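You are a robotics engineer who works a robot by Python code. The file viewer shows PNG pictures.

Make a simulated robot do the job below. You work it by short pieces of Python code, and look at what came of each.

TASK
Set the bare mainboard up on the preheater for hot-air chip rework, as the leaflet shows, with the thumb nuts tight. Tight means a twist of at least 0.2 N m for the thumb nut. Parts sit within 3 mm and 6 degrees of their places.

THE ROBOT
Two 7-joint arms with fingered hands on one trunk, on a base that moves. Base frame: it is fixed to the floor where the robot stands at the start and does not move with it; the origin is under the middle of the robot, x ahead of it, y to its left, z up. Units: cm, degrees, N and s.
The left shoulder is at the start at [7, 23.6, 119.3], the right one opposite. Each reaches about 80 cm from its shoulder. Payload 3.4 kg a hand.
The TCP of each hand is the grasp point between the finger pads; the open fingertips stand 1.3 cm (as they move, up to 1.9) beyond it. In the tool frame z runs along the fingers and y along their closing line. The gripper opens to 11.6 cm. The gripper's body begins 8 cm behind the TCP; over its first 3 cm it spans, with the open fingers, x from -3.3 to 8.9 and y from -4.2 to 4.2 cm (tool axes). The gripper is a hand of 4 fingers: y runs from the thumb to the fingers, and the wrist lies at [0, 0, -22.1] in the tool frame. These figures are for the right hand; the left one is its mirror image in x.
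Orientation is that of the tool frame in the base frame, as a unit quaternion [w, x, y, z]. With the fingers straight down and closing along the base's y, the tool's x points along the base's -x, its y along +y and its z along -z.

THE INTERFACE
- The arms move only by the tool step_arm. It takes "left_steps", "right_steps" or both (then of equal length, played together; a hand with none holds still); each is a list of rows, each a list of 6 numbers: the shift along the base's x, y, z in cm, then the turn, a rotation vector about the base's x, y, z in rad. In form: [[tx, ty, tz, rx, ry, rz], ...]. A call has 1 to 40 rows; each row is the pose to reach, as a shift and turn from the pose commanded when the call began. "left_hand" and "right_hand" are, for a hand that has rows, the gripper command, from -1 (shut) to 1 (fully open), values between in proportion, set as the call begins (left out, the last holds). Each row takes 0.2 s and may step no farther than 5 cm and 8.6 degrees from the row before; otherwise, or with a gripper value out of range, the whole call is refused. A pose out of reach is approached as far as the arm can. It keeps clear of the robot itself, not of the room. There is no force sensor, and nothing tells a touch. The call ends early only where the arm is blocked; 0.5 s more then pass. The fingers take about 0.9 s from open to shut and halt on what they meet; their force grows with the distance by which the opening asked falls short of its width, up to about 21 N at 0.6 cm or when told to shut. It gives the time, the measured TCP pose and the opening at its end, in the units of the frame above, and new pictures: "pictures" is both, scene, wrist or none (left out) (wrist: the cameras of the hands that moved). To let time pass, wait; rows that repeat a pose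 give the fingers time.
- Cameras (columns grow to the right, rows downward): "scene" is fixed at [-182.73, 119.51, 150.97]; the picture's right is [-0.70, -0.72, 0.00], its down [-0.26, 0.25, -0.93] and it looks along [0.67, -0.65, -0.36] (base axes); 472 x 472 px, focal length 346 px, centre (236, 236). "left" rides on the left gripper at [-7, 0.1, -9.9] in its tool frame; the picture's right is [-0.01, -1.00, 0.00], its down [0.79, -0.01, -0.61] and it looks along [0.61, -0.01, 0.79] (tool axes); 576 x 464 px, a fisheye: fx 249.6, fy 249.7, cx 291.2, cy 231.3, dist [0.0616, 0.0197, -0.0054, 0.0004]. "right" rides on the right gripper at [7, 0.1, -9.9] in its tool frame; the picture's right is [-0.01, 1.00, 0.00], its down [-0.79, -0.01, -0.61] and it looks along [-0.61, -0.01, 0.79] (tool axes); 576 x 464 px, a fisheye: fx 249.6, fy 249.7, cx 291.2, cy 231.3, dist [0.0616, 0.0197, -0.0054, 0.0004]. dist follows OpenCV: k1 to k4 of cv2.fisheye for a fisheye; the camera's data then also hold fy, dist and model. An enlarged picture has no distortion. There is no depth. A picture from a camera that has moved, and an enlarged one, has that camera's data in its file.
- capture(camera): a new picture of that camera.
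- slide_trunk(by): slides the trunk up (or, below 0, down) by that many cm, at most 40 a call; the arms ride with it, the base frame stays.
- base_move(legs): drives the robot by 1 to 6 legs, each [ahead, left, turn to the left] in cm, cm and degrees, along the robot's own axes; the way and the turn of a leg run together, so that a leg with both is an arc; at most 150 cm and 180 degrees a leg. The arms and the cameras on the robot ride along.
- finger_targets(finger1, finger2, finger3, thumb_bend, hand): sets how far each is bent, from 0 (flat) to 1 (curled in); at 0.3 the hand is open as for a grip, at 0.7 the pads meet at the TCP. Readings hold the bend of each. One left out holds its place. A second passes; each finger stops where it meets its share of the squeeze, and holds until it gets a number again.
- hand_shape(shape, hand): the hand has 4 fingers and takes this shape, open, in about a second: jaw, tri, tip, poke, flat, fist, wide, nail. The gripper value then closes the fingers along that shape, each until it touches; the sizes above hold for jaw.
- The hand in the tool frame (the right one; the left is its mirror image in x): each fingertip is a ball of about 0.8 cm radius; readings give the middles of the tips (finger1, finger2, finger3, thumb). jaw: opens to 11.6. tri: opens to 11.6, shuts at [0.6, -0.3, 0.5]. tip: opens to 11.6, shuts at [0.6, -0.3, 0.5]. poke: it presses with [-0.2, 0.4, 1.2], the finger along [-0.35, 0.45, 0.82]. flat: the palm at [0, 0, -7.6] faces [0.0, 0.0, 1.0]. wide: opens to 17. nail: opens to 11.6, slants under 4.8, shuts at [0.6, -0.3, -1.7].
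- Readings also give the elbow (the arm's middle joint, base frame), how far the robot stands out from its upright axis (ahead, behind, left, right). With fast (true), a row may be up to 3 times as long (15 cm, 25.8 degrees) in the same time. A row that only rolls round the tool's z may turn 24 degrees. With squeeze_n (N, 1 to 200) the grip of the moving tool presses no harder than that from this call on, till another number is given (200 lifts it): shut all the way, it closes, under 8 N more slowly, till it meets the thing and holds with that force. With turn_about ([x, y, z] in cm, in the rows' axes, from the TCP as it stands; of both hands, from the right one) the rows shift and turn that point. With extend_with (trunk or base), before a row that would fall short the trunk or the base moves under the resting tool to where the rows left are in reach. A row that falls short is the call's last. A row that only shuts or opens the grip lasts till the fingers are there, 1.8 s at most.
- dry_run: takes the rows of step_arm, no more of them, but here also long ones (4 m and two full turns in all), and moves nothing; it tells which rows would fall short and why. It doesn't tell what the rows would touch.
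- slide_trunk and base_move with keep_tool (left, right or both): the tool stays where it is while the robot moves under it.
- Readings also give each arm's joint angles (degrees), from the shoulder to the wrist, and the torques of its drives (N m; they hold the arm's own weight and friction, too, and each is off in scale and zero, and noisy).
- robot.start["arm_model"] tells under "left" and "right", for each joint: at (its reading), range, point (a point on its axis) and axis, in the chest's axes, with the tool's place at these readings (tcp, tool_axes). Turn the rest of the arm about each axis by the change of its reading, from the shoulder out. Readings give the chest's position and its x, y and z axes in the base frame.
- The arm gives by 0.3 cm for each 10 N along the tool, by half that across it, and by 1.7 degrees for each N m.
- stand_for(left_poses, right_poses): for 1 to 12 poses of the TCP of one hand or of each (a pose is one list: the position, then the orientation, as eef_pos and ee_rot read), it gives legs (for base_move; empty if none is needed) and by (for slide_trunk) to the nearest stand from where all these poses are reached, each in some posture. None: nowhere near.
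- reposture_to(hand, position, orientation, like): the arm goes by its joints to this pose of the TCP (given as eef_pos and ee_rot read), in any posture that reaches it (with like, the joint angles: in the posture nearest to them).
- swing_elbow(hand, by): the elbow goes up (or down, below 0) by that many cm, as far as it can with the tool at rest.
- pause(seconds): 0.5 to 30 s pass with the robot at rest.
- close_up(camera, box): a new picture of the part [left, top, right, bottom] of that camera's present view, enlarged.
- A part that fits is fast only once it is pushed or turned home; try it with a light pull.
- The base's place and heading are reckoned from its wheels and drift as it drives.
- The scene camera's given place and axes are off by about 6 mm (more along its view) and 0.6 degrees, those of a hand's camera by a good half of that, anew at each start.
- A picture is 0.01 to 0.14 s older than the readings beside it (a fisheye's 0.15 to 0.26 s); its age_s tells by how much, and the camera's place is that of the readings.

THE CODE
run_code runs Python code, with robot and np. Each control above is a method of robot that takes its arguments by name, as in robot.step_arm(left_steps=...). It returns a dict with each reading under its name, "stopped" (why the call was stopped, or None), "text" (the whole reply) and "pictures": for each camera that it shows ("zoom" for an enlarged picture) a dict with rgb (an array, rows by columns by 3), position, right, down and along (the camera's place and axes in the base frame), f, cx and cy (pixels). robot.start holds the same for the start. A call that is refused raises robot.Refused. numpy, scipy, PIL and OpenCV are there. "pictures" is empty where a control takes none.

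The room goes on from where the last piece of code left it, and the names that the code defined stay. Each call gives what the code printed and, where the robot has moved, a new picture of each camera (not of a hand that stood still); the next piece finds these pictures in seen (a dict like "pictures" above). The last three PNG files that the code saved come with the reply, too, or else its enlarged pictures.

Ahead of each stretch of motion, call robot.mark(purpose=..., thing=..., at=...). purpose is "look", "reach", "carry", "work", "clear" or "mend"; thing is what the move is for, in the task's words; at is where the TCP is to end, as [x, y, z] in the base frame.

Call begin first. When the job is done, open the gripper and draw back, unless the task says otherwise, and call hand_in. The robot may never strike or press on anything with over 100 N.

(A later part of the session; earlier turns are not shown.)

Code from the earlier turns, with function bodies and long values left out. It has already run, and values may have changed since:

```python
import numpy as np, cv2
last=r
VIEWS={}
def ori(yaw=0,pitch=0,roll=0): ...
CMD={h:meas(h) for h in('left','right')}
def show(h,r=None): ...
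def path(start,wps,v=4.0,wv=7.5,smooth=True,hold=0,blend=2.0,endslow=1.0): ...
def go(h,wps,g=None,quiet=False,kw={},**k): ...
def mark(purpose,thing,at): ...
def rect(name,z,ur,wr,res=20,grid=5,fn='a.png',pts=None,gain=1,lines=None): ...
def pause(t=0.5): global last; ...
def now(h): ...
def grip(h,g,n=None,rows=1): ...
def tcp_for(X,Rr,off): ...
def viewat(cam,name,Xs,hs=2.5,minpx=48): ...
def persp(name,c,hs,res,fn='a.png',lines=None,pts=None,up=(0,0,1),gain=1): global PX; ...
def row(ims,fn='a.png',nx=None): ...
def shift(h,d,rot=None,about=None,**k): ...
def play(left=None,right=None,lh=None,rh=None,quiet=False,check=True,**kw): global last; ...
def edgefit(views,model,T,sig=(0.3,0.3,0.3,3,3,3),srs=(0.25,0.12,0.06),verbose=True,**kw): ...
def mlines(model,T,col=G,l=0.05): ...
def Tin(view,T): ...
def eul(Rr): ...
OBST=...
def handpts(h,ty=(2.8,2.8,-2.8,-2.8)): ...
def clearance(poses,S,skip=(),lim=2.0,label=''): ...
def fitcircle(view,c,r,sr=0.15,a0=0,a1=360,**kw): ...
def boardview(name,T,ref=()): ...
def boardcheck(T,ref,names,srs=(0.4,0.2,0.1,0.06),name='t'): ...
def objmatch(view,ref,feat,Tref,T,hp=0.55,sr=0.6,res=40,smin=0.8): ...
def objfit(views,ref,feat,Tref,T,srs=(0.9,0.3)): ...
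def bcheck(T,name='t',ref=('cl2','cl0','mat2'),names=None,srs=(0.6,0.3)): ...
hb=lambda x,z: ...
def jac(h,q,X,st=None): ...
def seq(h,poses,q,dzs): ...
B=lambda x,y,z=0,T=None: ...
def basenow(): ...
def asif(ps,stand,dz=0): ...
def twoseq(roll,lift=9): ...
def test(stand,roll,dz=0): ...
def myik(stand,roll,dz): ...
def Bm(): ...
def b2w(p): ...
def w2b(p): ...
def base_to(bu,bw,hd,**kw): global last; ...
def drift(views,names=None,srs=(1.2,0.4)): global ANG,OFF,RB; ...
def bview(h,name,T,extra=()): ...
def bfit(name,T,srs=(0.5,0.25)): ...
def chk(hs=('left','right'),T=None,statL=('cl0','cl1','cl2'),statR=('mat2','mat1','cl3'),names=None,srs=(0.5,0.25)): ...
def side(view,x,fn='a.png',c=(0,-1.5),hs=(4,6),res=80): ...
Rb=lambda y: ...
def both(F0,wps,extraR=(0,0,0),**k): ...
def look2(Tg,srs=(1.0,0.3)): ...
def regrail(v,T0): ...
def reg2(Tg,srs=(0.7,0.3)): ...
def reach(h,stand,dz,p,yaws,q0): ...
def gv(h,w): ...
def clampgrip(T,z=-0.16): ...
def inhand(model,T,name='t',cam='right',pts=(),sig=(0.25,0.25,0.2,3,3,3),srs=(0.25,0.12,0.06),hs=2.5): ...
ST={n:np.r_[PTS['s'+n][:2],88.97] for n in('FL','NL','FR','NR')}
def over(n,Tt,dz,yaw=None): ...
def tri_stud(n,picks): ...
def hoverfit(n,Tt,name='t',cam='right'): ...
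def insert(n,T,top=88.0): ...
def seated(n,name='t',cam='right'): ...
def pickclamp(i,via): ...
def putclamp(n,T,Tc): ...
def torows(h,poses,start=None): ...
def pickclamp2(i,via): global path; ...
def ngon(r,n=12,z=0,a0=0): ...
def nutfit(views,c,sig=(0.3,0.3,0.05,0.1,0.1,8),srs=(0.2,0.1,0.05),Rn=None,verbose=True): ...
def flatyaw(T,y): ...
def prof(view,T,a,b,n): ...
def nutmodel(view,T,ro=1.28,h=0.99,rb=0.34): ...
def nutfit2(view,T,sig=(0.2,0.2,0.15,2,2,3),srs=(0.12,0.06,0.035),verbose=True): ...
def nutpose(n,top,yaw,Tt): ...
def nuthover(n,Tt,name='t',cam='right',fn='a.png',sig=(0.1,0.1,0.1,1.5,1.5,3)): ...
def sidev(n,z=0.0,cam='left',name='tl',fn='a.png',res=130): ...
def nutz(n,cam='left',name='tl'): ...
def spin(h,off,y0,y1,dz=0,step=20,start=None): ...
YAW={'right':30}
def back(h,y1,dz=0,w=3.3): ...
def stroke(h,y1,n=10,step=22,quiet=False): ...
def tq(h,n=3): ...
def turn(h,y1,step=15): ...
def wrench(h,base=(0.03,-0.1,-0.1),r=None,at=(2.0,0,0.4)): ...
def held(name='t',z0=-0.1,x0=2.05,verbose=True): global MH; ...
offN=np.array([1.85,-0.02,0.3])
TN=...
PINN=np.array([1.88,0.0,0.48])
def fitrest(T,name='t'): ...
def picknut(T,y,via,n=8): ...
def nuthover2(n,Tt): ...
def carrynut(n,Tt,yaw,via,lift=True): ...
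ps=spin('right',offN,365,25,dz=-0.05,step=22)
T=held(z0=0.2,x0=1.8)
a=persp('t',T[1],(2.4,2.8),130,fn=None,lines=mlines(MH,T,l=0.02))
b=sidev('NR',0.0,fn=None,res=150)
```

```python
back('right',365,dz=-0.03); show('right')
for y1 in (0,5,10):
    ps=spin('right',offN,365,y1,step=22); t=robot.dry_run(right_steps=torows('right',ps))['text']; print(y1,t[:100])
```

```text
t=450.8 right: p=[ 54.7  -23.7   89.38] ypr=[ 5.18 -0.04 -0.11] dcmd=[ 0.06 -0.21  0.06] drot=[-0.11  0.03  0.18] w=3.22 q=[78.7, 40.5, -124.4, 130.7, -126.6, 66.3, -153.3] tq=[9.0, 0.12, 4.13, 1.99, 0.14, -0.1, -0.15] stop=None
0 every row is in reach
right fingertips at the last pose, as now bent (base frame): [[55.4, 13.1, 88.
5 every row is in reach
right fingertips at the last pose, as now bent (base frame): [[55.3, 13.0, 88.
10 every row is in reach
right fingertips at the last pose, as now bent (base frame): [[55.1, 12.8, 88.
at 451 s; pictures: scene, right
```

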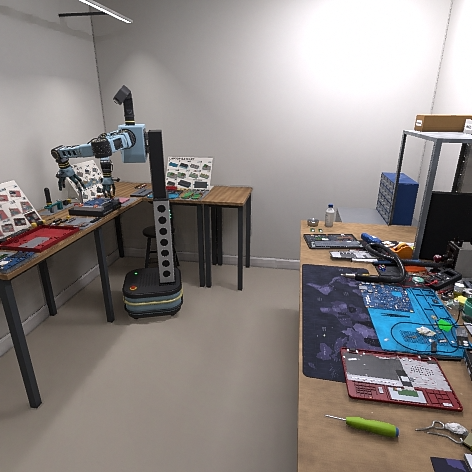

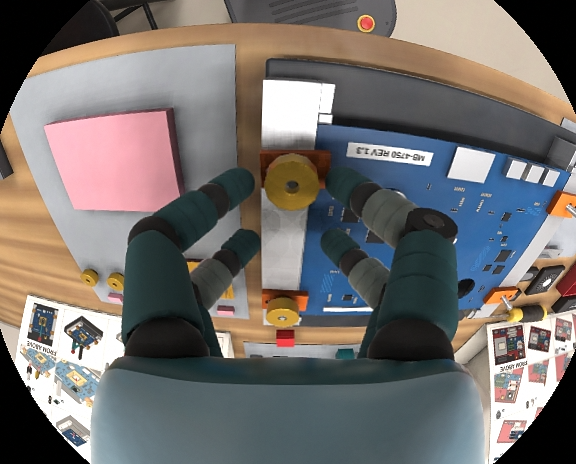

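```python
stroke('right',10); wrench('right')
back('right',365); stroke('right',10); wrench('right'); pause(0.5)
T=held(z0=-0.05,x0=1.85); print(T[1]-ST['NR'])
a=persp('t',T[1],(2.4,2.8),130,fn=None,lines=mlines(MH,T,l=0.02))
b=sidev('NR',0.0,fn=None,res=150)
row([a,b]); print(now('right')[0],CMD['right'][0])
```

```text
t=455.7 right: p=[ 54.73 -23.64  89.32] ypr=[10.11 -0.06  0.15] dcmd=[ 0.11 -0.31  0.1 ] drot=[0.14 0.09 0.11] w=1.08 q=[5.9, 39.0, -53.3, 130.5, -152.4, 99.4, 164.4] tq=[3.91, 2.53, 1.79, 4.46, 0.3, 0.08, -0.08] stop=None
   tips [1.86, 1.95, 0.44] [1.91, -1.46, 0.49]
hand on nut: Fx 1.4 Fy -0.4 N, twist 0.029 Nm
t=465.6 right: p=[ 54.73 -23.45  89.17] ypr=[ 9.75 -0.15 -0.06] dcmd=[ 0.11 -0.13  0.05] drot=[-0.09  0.14 -0.25] w=1.27 q=[6.1, 38.8, -53.5, 130.3, -152.3, 99.6, 164.9] tq=[3.21, 1.51, 1.63, 4.61, 0.79, 0.3, -0.11] stop=None
   tips [1.95, 1.81, 0.45] [1.75, -1.58, 0.4]
hand on nut: Fx 3.8 Fy -0.8 N, twist 0.006 Nm
nut in tool [ 1.9   0.13 -0.04] phase in hand 25.3 abs phase 4.9 score 69
[-0.15  0.04  0.2 ]
[ 54.72 -23.42  89.13] [ 54.62 -23.33  89.12]
at 466 s; pictures: scene, right, a.png
```

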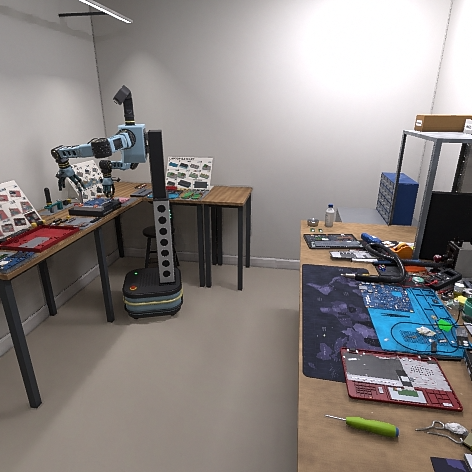

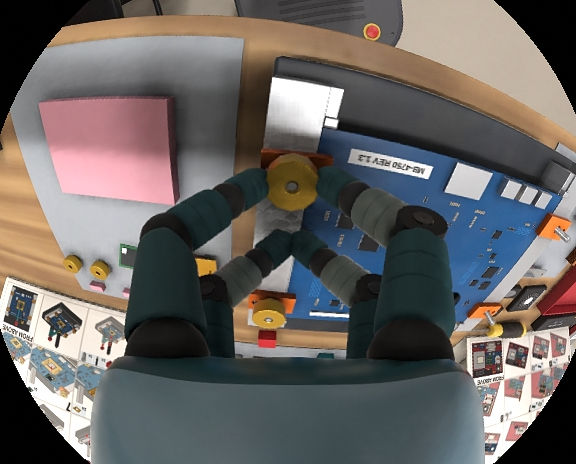

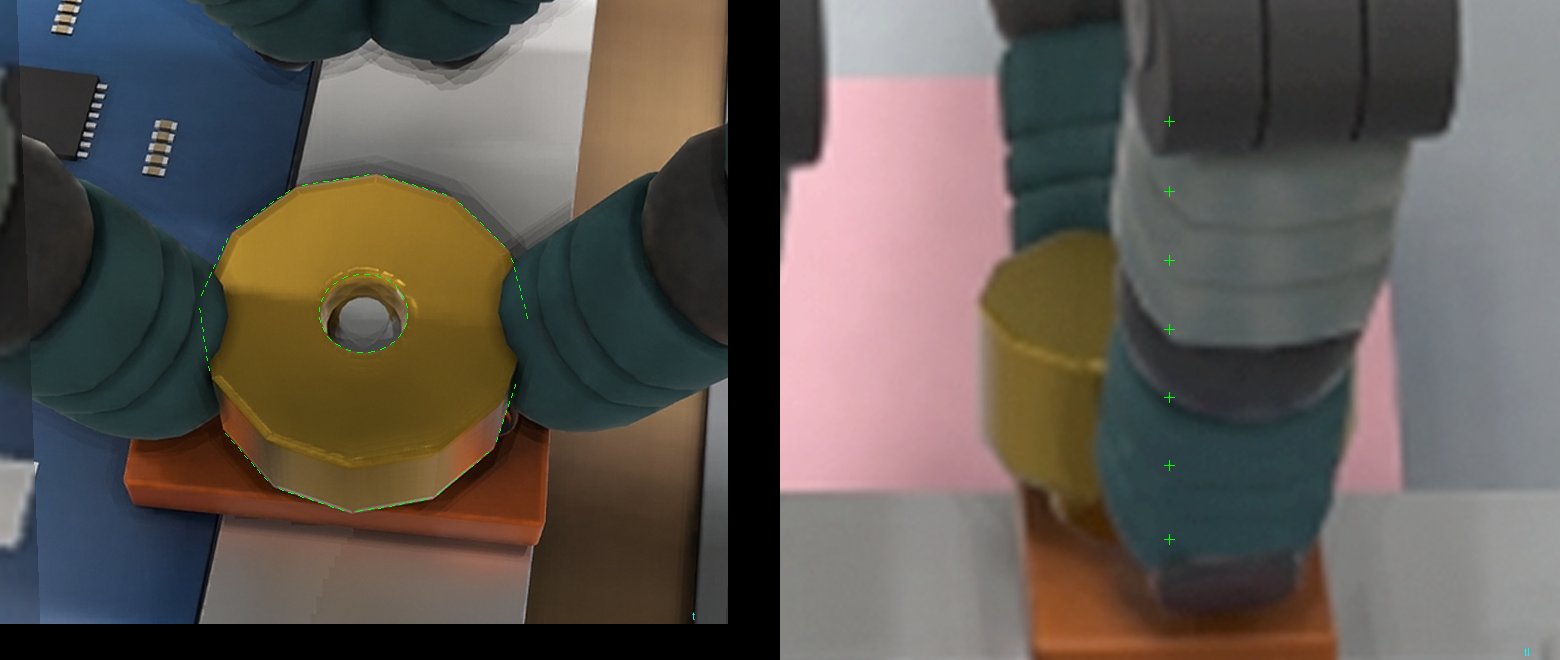

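```python
back('right',365); stroke('right',10); wrench('right'); pause(0.5)
T=held(z0=-0.05,x0=1.85); print(T[1]-ST['NR'])
a=persp('t',T[1],(2.4,2.8),130,fn=None,lines=mlines(MH,T,l=0.02))
b=sidev('NR',0.0,fn=None,res=150)
row([a,b]); print(now('right')[0],CMD['right'][0]); print(now('left')[0],CMD['left'][0],last['trunk travel left (down, up)'])
```

```text
t=476.3 right: p=[ 54.65 -23.53  89.1 ] ypr=[10.26  0.26  0.02] dcmd=[ 0.03 -0.2   0.08] drot=[ 0.06 -0.25  0.26] w=1.4 q=[6.2, 39.0, -54.0, 130.2, -152.9, 99.0, 164.7] tq=[5.39, 1.4, 1.83, 5.33, 0.42, -0.31, -0.13] stop=None
   tips [1.9, 1.98, 0.4] [1.79, -1.57, 0.39]
hand on nut: Fx 1.4 Fy 1.4 N, twist -0.057 Nm
nut in tool [ 1.89  0.12 -0.03] phase in hand 15.9 abs phase 26.0 score 73
[-0.14 -0.02  0.15]
[ 54.71 -23.45  89.1 ] [ 54.62 -23.33  89.02]
[ 53.21  19.16 104.54] [ 53.27  19.18 104.35] [-82.0, 12.0]
at 477 s; pictures: scene, a.png
```

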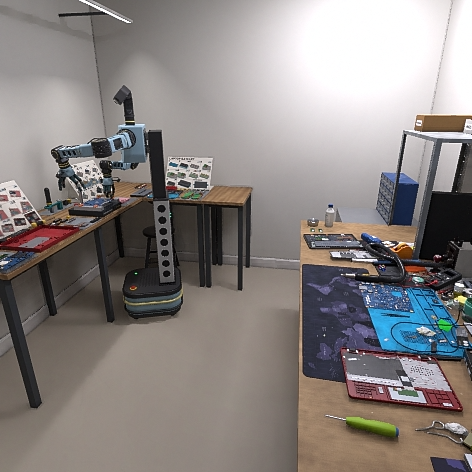

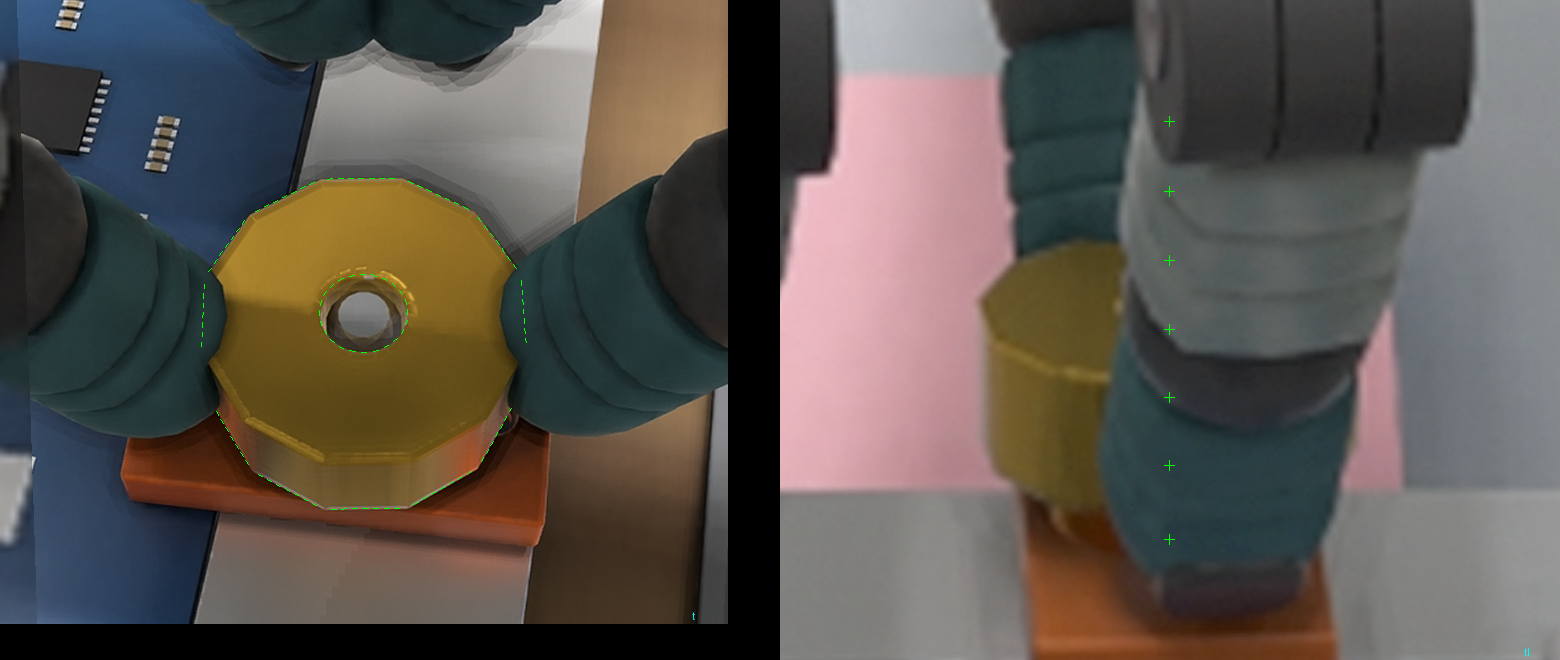

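```python
back('right',365,dz=-0.08); stroke('right',135,n=200); wrench('right'); pause(0.5); wrench('right')
T=held(z0=-0.1,x0=1.85); print(T[1]-ST['NR'])
a=persp('t',T[1],(2.4,2.8),130,fn=None,lines=mlines(MH,T,l=0.02))
b=sidev('NR',0.0,fn=None,res=150)
row([a,b])
```

```text
t=485.5 right: p=[ 51.56 -22.59  89.08] ypr=[135.18  -0.12   0.1 ] dcmd=[ 0.08 -0.22  0.2 ] drot=[-0.16 -0.01  0.18] w=1.29 q=[33.4, 43.5, -84.9, 131.5, -143.2, 90.6, 61.7] tq=[3.3, 1.06, 1.26, 4.36, 1.31, 0.18, 0.14] stop=None
   tips [1.86, 1.65, 0.34] [1.8, -1.71, 0.35]
hand on nut: Fx -1.6 Fy 5.6 N, twist 0.128 Nm
hand on nut: Fx -1.9 Fy 5.3 N, twist 0.043 Nm
nut in tool [ 1.85  0.01 -0.04] phase in hand 24.9 abs phase 9.8 score 55
[-0.03 -0.07  0.08]
at 486 s; pictures: scene, right, a.png
```

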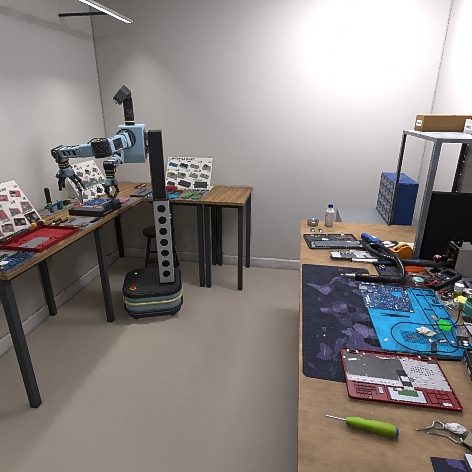

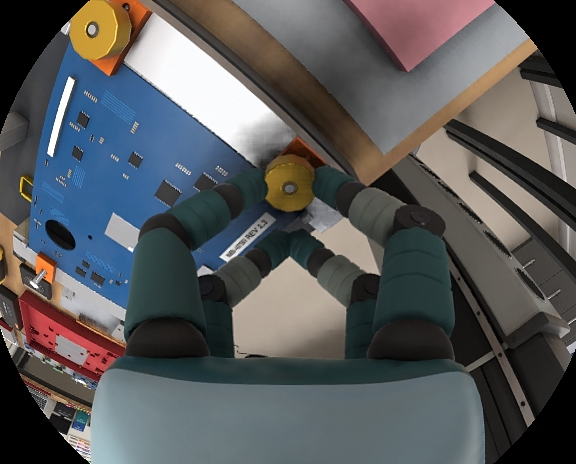

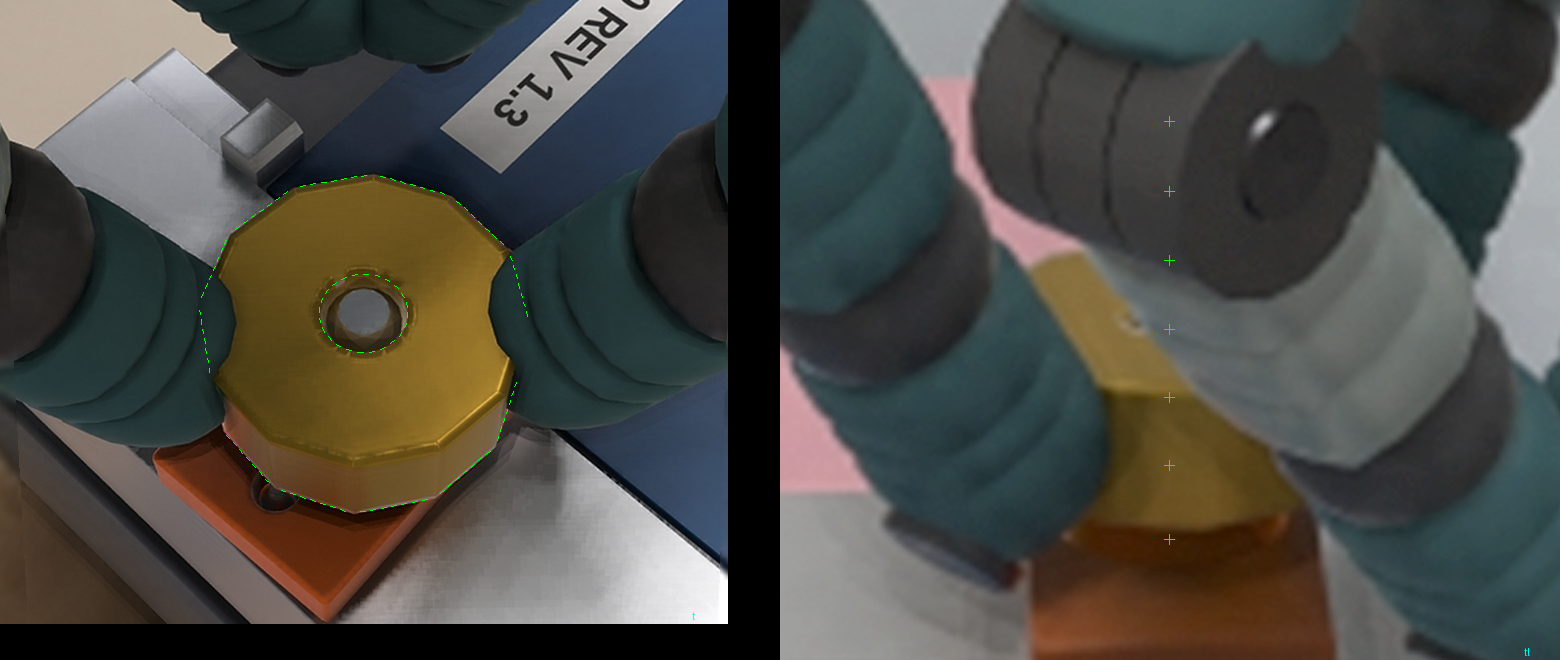

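```python
def tw(h='right'):
    return wrench(h)[2]
turn('right',100); s=tw()
T=held(z0=-0.05,x0=1.85)
if s<0.2:
    turn('right',75); s=tw(); T=held(z0=-0.05,x0=1.85)
a=persp('t',T[1],(2.4,2.8),130,fn=None,lines=mlines(MH,T,l=0.02))
b=sidev('NR',0.0,fn=None,res=150)
row([a,b])
```

```text
t=487.4 right: p=[ 52.58 -22.05  89.02] ypr=[100.52  -0.36  -0.02] dcmd=[ 0.12 -0.2   0.14] drot=[-0.35 -0.09  0.52] w=1.29 q=[26.5, 41.9, -76.7, 129.9, -145.3, 93.7, 90.9] tq=[3.6, 1.31, 1.64, 3.93, 0.9, 0.33, 0.2] stop=None
   tips [1.86, 1.65, 0.34] [1.75, -1.59, 0.4]
hand on nut: Fx 2.0 Fy 3.9 N, twist 0.221 Nm
nut in tool [ 1.83  0.02 -0.09] phase in hand 29.0 abs phase 9.4 score 45
at 487 s; pictures: scene, right, a.png
```

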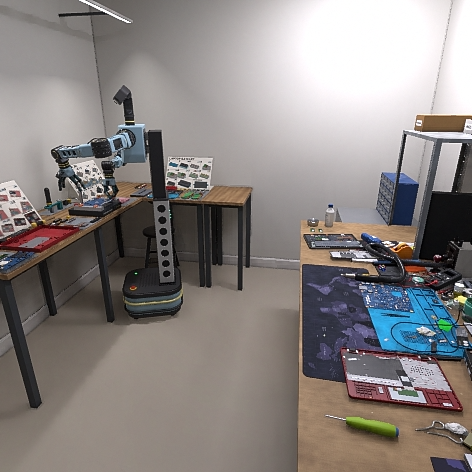

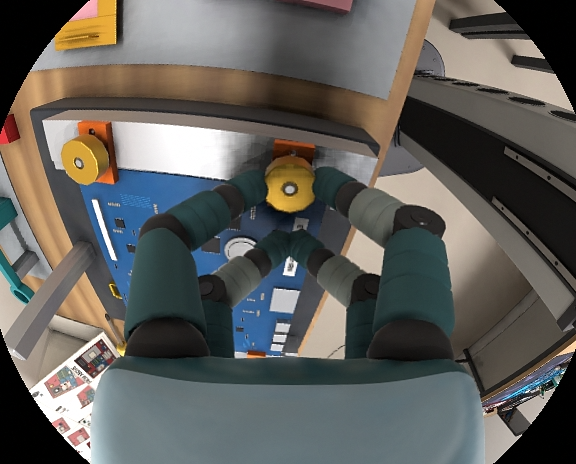

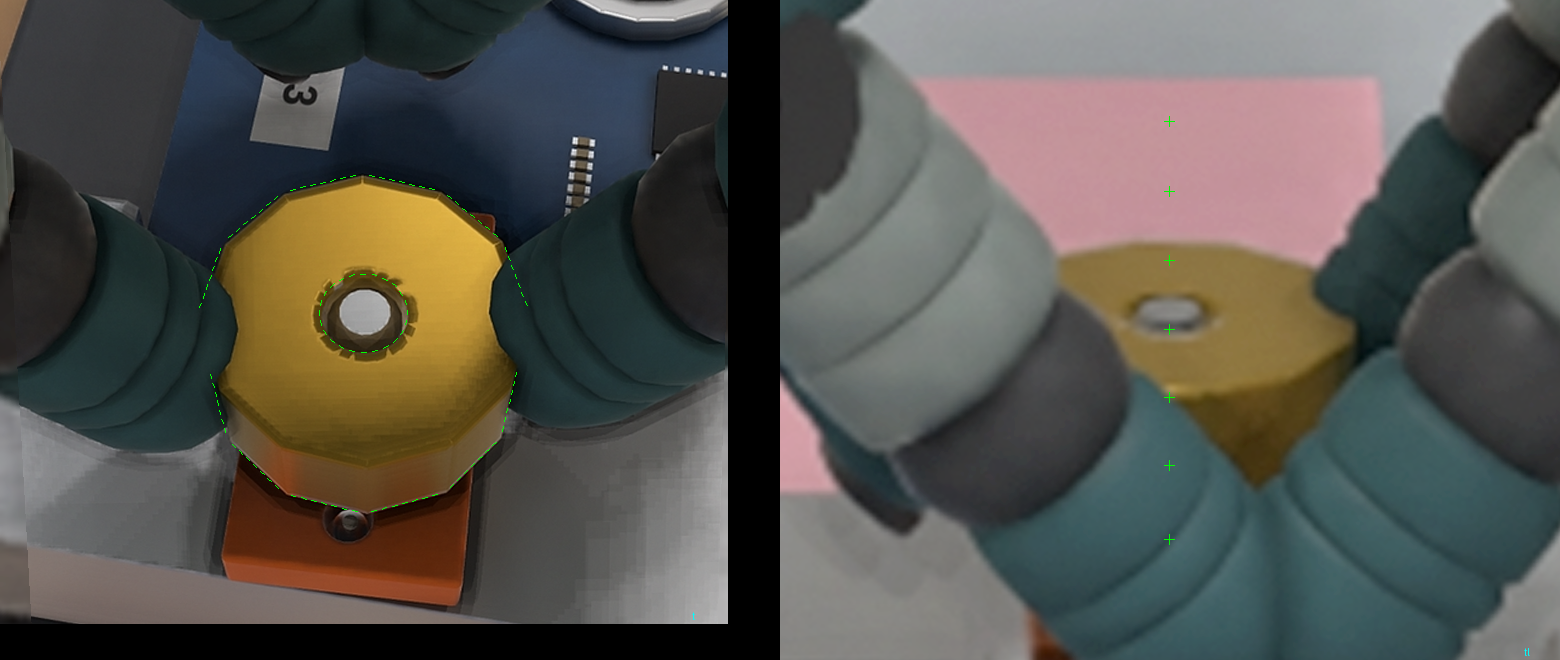

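```python
turn('right',80); s=tw()
T=held(z0=-0.05,x0=1.85)
a=persp('t',T[1],(2.4,2.8),130,fn='a.png',lines=mlines(MH,T,l=0.02))
```

```text
t=488.7 right: p=[ 53.17 -22.16  89.06] ypr=[80.3   0.16 -0.04] dcmd=[ 0.07 -0.31  0.19] drot=[ 0.15 -0.06  0.3 ] w=1.31 q=[22.2, 41.5, -71.7, 129.6, -146.7, 94.7, 107.4] tq=[3.68, 2.04, 1.46, 4.39, 0.88, -0.02, 0.19] stop=None
   tips [1.86, 1.65, 0.34] [1.82, -1.7, 0.46]
hand on nut: Fx 1.5 Fy 3.6 N, twist 0.218 Nm
nut in tool [ 1.78  0.03 -0.05] phase in hand 1.3 abs phase 21.6 score 50
at 489 s; pictures: scene, right, a.png
```

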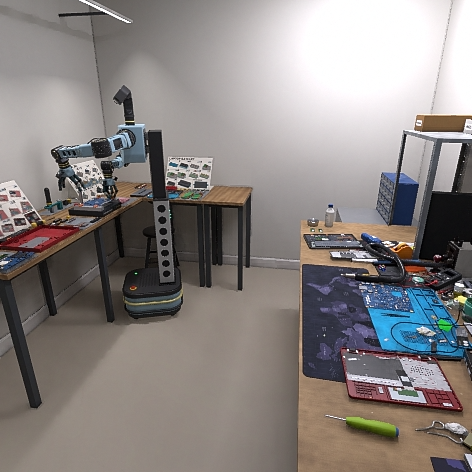

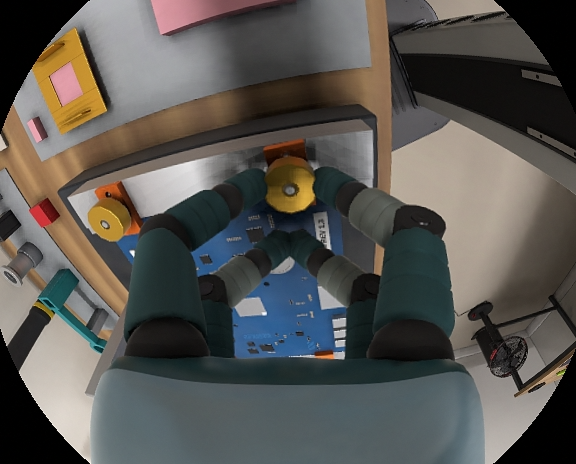

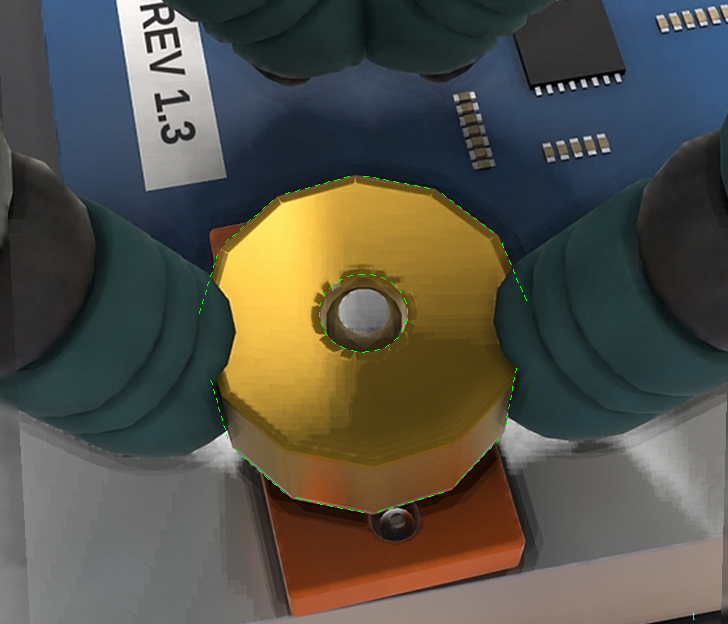

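```python
turn('right',55); s=tw()
T=held(z0=-0.05,x0=1.8)
a=persp('t',T[1],(2.4,2.8),130,fn='a.png',lines=mlines(MH,T,l=0.02))
```

```text
t=490.1 right: p=[ 53.67 -22.65  88.99] ypr=[54.79 -0.16  0.  ] dcmd=[-0.18 -0.51  0.12] drot=[-0.13  0.09 -0.21] w=1.37 q=[16.7, 40.5, -65.2, 129.0, -148.2, 96.7, 128.1] tq=[7.47, -0.32, 4.64, 4.59, -0.59, -1.3, -0.06] stop=None
   tips [1.93, 1.59, 0.36] [1.91, -1.6, 0.29]
hand on nut: Fx -5.9 Fy 1.1 N, twist 0.018 Nm
nut in tool [ 1.51  0.04 -0.08] phase in hand 9.2 abs phase 3.9 score 50
at 490 s; pictures: scene, right, a.png
```

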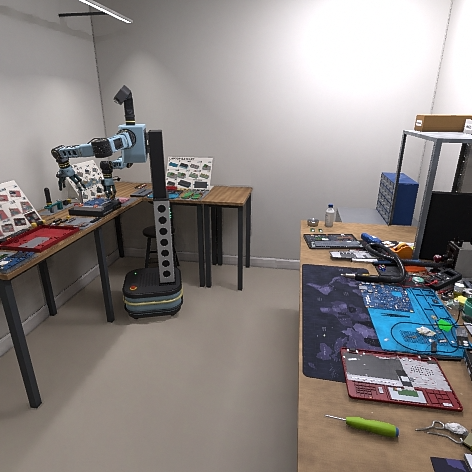

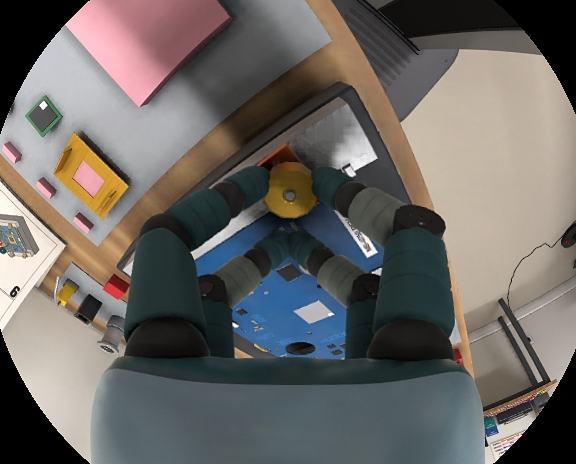

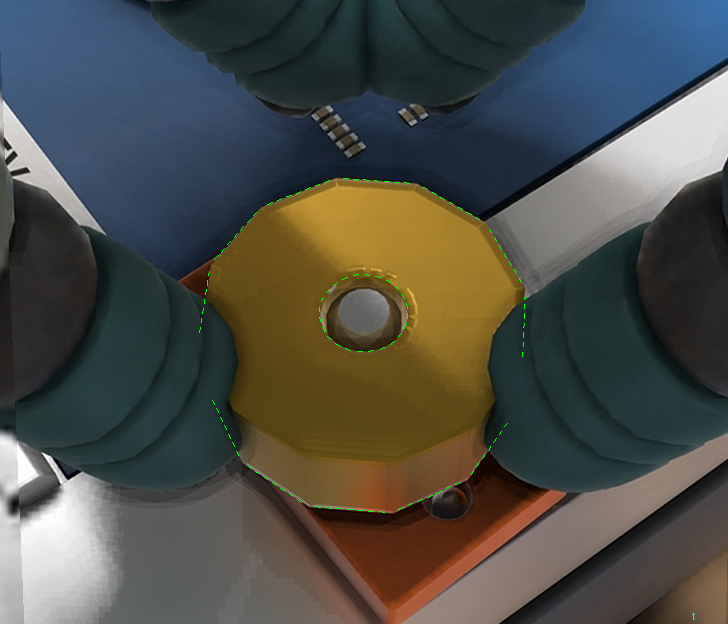

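```python
grip('right',gv('right',3.2)); show('right'); s0=wrench('right')
T=held(z0=-0.1,x0=1.85)
grip('right',-1,200); show('right'); wrench('right'); T=held(z0=-0.1,x0=1.85)
turn('right',43,step=8); tw(); T=held(z0=-0.1,x0=1.85)
a=persp('t',T[1],(2.4,2.8),130,fn='a.png',lines=mlines(MH,T,l=0.02))
```

```text
grip 3.23 [[1.89, 2.43, 0.36], [-1.88, 2.42, 0.44], [-1.91, -2.35, 0.41], [1.89, -2.44, 0.5]] [0.59, 0.59, 0.6, 0.59] None
t=492.1 right: p=[ 53.9  -22.28  89.07] ypr=[55.04 -0.08 -0.08] dcmd=[ 0.05 -0.14  0.2 ] drot=[-0.11 -0.02  0.04] w=3.23 q=[16.7, 40.6, -65.3, 129.1, -148.5, 96.5, 128.0] tq=[5.08, 1.98, 3.02, 4.59, 0.1, -0.16, -0.16] stop=None
hand on nut: Fx -0.0 Fy 0.4 N, twist -0.068 Nm
nut in tool [ 1.79 -0.07 -0.07] phase in hand 9.8 abs phase 4.8 score 76
grip 1.84 [[1.9, 2.07, 0.49], [-1.89, 1.2, 0.53], [-1.96, -1.08, 0.53], [1.83, -1.97, 0.59]] [0.62, 0.68, 0.68, 0.62] None
t=493.3 right: p=[ 53.91 -22.26  89.03] ypr=[55.12 -0.08 -0.08] dcmd=[ 0.06 -0.12  0.16] drot=[-0.11 -0.02  0.12] w=1.84 q=[16.7, 40.5, -65.3, 129.0, -148.5, 96.5, 128.0] tq=[5.52, 1.16, 2.83, 4.35, 0.07, -0.18, -0.13] stop=None
hand on nut: Fx -0.2 Fy 0.3 N, twist -0.037 Nm
nut in tool [ 1.72 -0.02 -0.12] phase in hand 9.8 abs phase 4.8 score 70
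t=494.6 right: p=[ 53.85 -22.79  88.76] ypr=[43.27 -0.57  0.03] dcmd=[-0.29 -0.4  -0.11] drot=[-0.37  0.43  0.27] w=1.38 q=[13.9, 40.1, -62.2, 128.9, -149.1, 97.3, 137.5] tq=[7.89, 0.36, 4.99, 4.6, -0.8, -0.95, 0.02] stop=None
   tips [1.85, 1.67, 0.4] [1.86, -1.54, 0.33]
hand on nut: Fx -5.2 Fy 0.3 N, twist 0.114 Nm
nut in tool [ 1.59 -0.04 -0.19] phase in hand 20.2 abs phase 3.4 score 27
at 495 s; pictures: scene, right, a.png
```

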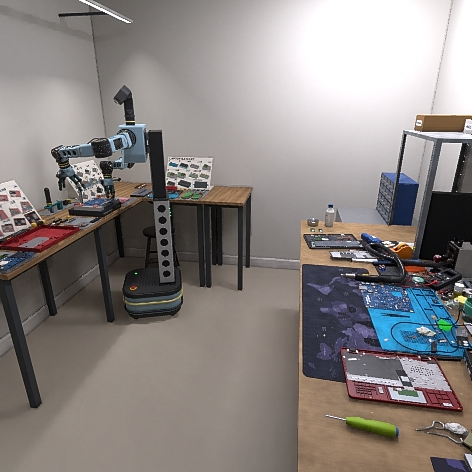

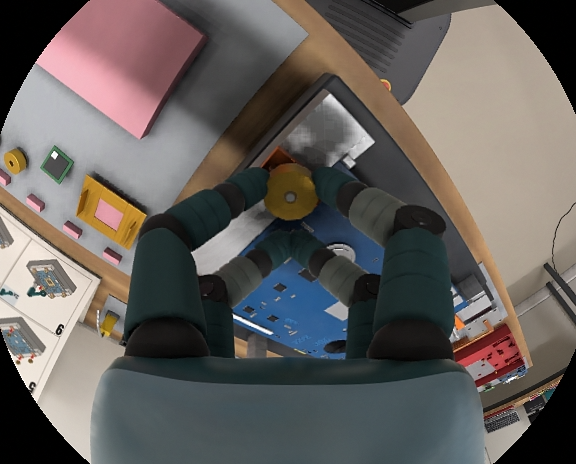

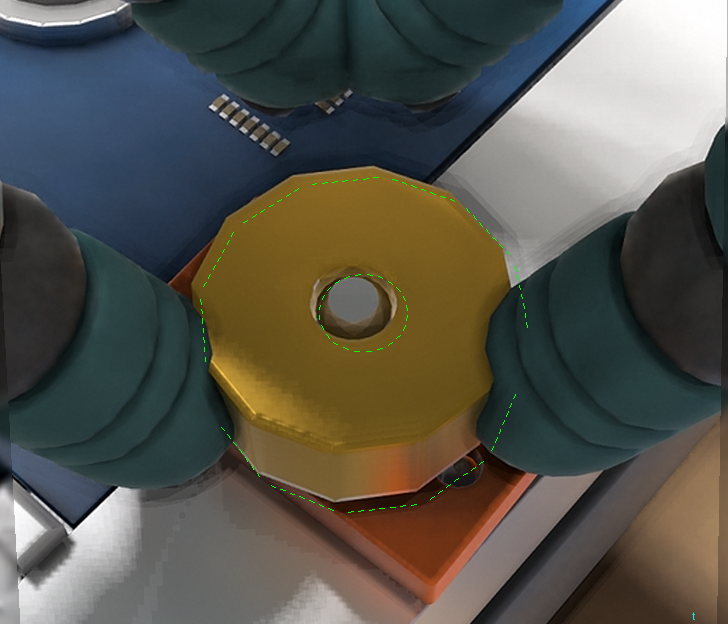

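```python
print({k:(eul(v[0]),v[1]) for k,v in TN.items()}, PINN)
P,Q=CMD['right']
via=[(P+[0,0,3],Q),([58,-23,92.3],ori(85)),([64,-30,92],ori(140)),([68,-41,89],ori(210))]
y=flatyaw(TN['D'],270); print(y); Rg=ori(y); g=tcp_for(np.r_[TN['D'][1][:2],81.35],Rg,PINN)
ps=path(CMD['right'],via+[(g+[0,0,3],Rg),(g,Rg)],v=3.4,wv=8.2,blend=1.2,endslow=2.5); print(len(ps))
OBST['nFR']=([62.6,-25,87],[65.3,-22.3,89]); OBST['nNR']=([51.6,-25,87],[54.3,-22.3,89])
clearance(ps[5:],handpts('right',(2.5,2.5,-2.5,-2.5)),lim=2)
print(robot.dry_run(right_steps=torows('right',ps[::-1][::2][::-1]))['text'][:300])
```

```text
{'B': (array([ 0.91, -0.  ,  0.  ]), array([ 67.48, -50.21,  81.73])), 'C': (array([15.42,  0.  ,  0.01]), array([ 71.5 , -45.31,  81.71])), 'D': (array([31., -0.,  0.]), array([ 71.49, -50.03,  81.72]))} [1.88 0.   0.48]
256.00462976265186
32
 clearances (cm,row): {'sNR': (1.99, 0), 'nNR': (1.9, 0), 'nFR': (1.79, 6), 'sFR': (1.88, 5), 'table': (0.48, 26)}
every row is in reach
right fingertips at the last pose, as now bent (base frame): [[89.0, 1.2, 81.5], [89.3, -2.7, 81.6], [88.3, -3.1, 81.6], [85.9, 0.0, 81.6]]
at 495 s; pictures: scene
```

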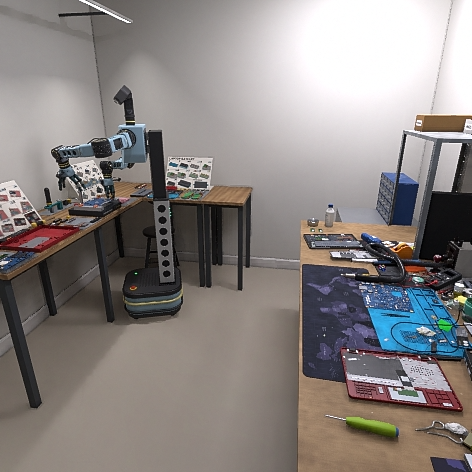

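```python
viewat('right','t3',[[70,-48,81],[70,-40,81],[70,-33,81],[75,-45,81],[75,-35,81]],hs=4)
print(list(VIEWS.keys()))
a=rect('t3',80.2,(62,82),(-56,-26),res=30,grid=2,fn=None)
b=rect('R22',80.2,(62,82),(-56,-26),res=30,grid=2,fn=None)
c=rect('R23',80.2,(62,82),(-56,-26),res=30,grid=2,fn=None)
row([a,b,c],nx=2)
```

```text
['R1', 'L1', 'R2', 'R3', 'L2', 'R4', 'R5', 'R6', 'R7', 'R8', 'R9', 't', 'R10', 'R11', 'R12', 'S1', 'L3', 'L4', 'R13', 'L5', 'L6', 'L7', 'L8', 'L9', 'L10', 'L11', 'L12', 'R14', 'S2', 'R15', 'R16', 'R17', 'S3', 'R18', 'R19', 'S4', 't2', 'tl', 'L13', 'R20', 'tl2', 'L14', 'R21', 'R22', 'L15', 'R23', 't3']
at 495 s; pictures: a.png
```

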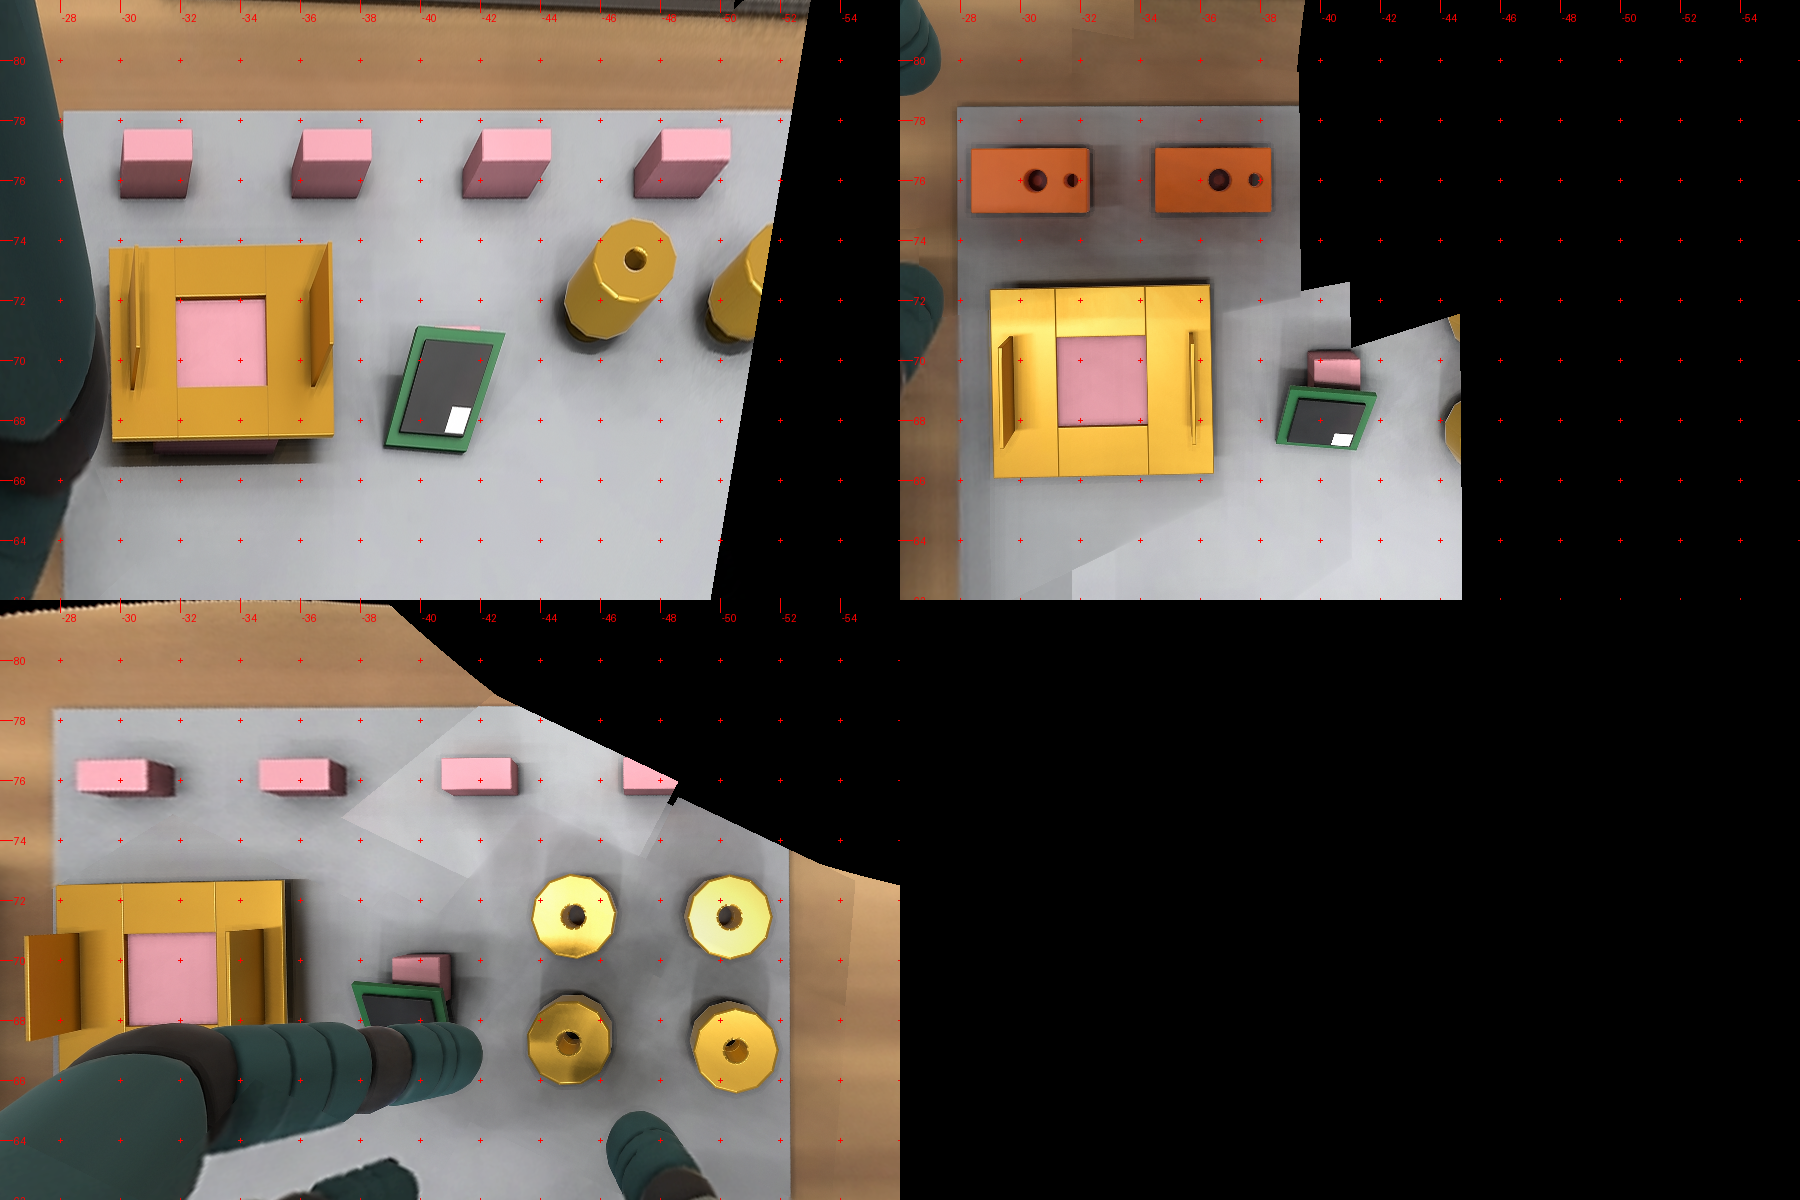

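```python
mark('clear','thumb nut',CMD['right'][0]+[0,0,3])
grip('right',gv('right',3.4))
Tc=edgefit if False else None
Tt=picknut(TN['D'],270,via); print(Tt[1])
T=held(z0=0.05,x0=1.9); persp('t',T[1],(2.4,2.8),130,fn='a.png',lines=mlines(MH,T,l=0.02))
```

```text
grip 3.56 [[1.86, 2.53, 0.44], [-1.83, 2.37, 0.36], [-1.92, -2.35, 0.33], [1.93, -2.42, 0.38]] [0.58, 0.59, 0.59, 0.58] None
R clearances (cm,row): {'sNR': (1.17, 0), 'railR': (1.04, 0), 'nNR': (-0.21, 0), 'table': (0.48, 31)}
t=503.5 right: p=[ 71.04 -52.01  81.98] ypr=[-103.93    0.13   -0.19] dcmd=[ 0.01 -0.16  0.15] drot=[-0.08  0.22  0.07] w=3.52 q=[26.6, 82.5, -73.7, 98.9, -108.4, 45.8, -122.4] tq=[5.26, 9.6, 4.23, 0.26, 0.05, -0.09, -0.06] stop=None
rest nut [ 71.53 -50.01  81.71] score 100
nut in tool [ 1.93 -0.06  0.29]
grip 1.71 [[1.86, 1.91, 0.39], [-1.92, 0.77, 0.47], [-1.9, -1.03, 0.35], [1.96, -1.92, 0.51]] [0.62, 0.7, 0.69, 0.62] None
[1.9  0.   0.05]
nut in tool [ 1.93  0.05 -0.03] phase in hand 15.0 abs phase 1.0 score 96
at 506 s; pictures: scene, right, b.png, a.png
```

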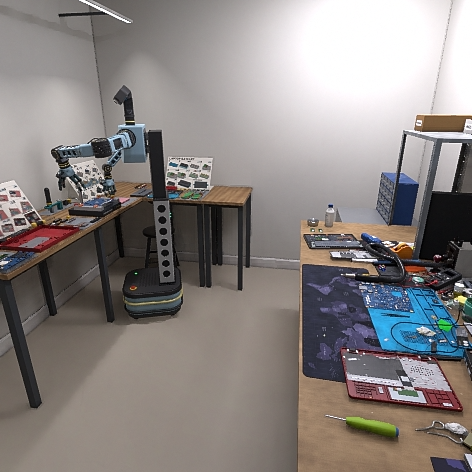

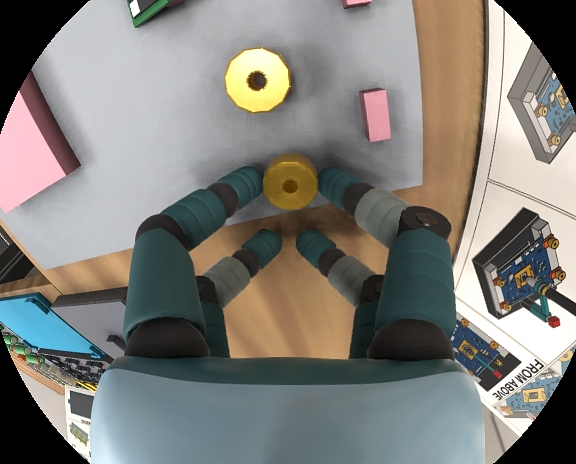

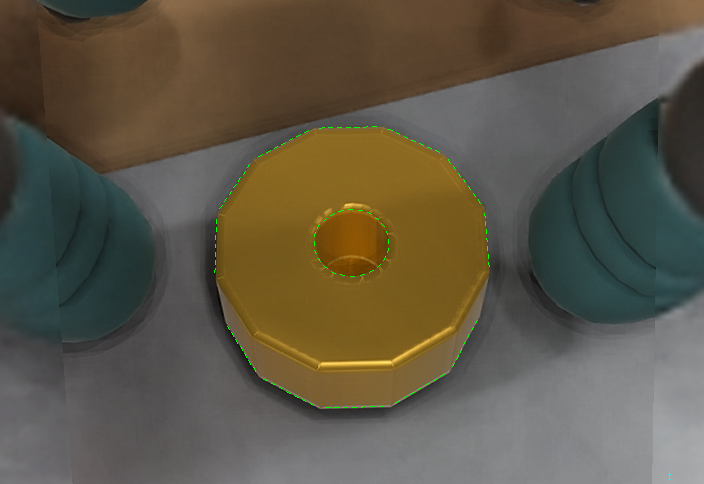

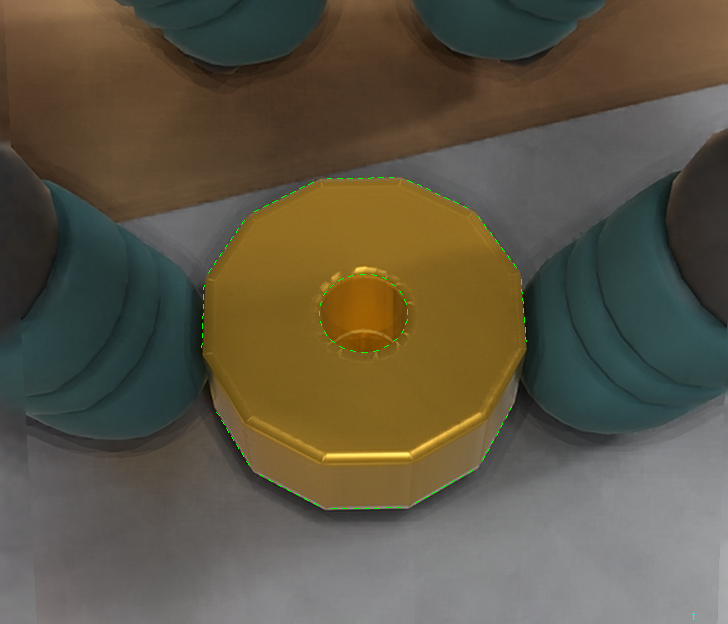

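```python
Tt=Tin('t',T)
def testrange(n,y0,y1,via):
    h1=nutpose(n,89.2,y0,Tt); P,Q=CMD['right']
    ps=[(P+[0,0,2.5],Q)]+via+[(h1[0]+[0,0,3],ori(y0-8)),h1]
    k=len(ps); ps+=spin('right',offN,y0,y1,step=30,start=h1)
    t=robot.dry_run(right_steps=torows('right',ps))['text']; print(n,y0,y1,k,len(ps),t[:330].replace('\n',' '))
viaL=[([68,-42,89],ori(280)),([63,-30,92.5],ori(310)),([61.5,-15,92.5],ori(345))]
for y0,y1 in((380,50),(395,60),(410,70),(420,60),(410,40)): testrange('FL',y0,y1,viaL)
```

```text
FL 380 50 6 19 right hand would fall short: row 5, 6, 7, 8 (row 5: joint 7 at its end (1 is at the shoulder); short by 4.5 cm and 8.0 degrees; another posture of the arm reaches the last pose; with extend_with the robot looks for a place from which the rows are in reach) right fingertips at the last pose, as now bent (base frame): [[51.0, 36.0
FL 395 60 6 19 right hand would fall short: row 5, 6, 7, 8 (row 5: joint 7 at its end (1 is at the shoulder); short by 7.2 cm and 20.0 degrees; another posture of the arm reaches the last pose; with extend_with the robot looks for a place from which the rows are in reach) right fingertips at the last pose, as now bent (base frame): [[51.0, 35.
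FL 410 70 6 19 right hand would fall short: row 5, 6, 7, 8, 9 (row 5: joint 7 at its end (1 is at the shoulder); short by 9.0 cm and 32.0 degrees; another posture of the arm reaches the last pose; with extend_with the robot looks for a place from which the rows are in reach) right fingertips at the last pose, as now bent (base frame): [[51.1, 
FL 420 60 6 20 right hand would fall short: row 5, 6, 7, 8, 9 (row 5: joint 7 at its end (1 is at the shoulder); short by 9.8 cm and 42.0 degrees; another posture of the arm reaches the last pose; with extend_with the robot looks for a place from which the rows are in reach) right fingertips at the last pose, as now bent (base frame): [[51.0, 
FL 410 40 6 20 right hand would fall short: row 5, 6, 7, 8, 9 (row 5: joint 7 at its end (1 is at the shoulder); short by 9.0 cm and 32.0 degrees; another posture of the arm reaches the last pose; with extend_with the robot looks for a place from which the rows are in reach) right fingertips at the last pose, as now bent (base frame): [[51.0,
at 506 s; pictures: scene
```

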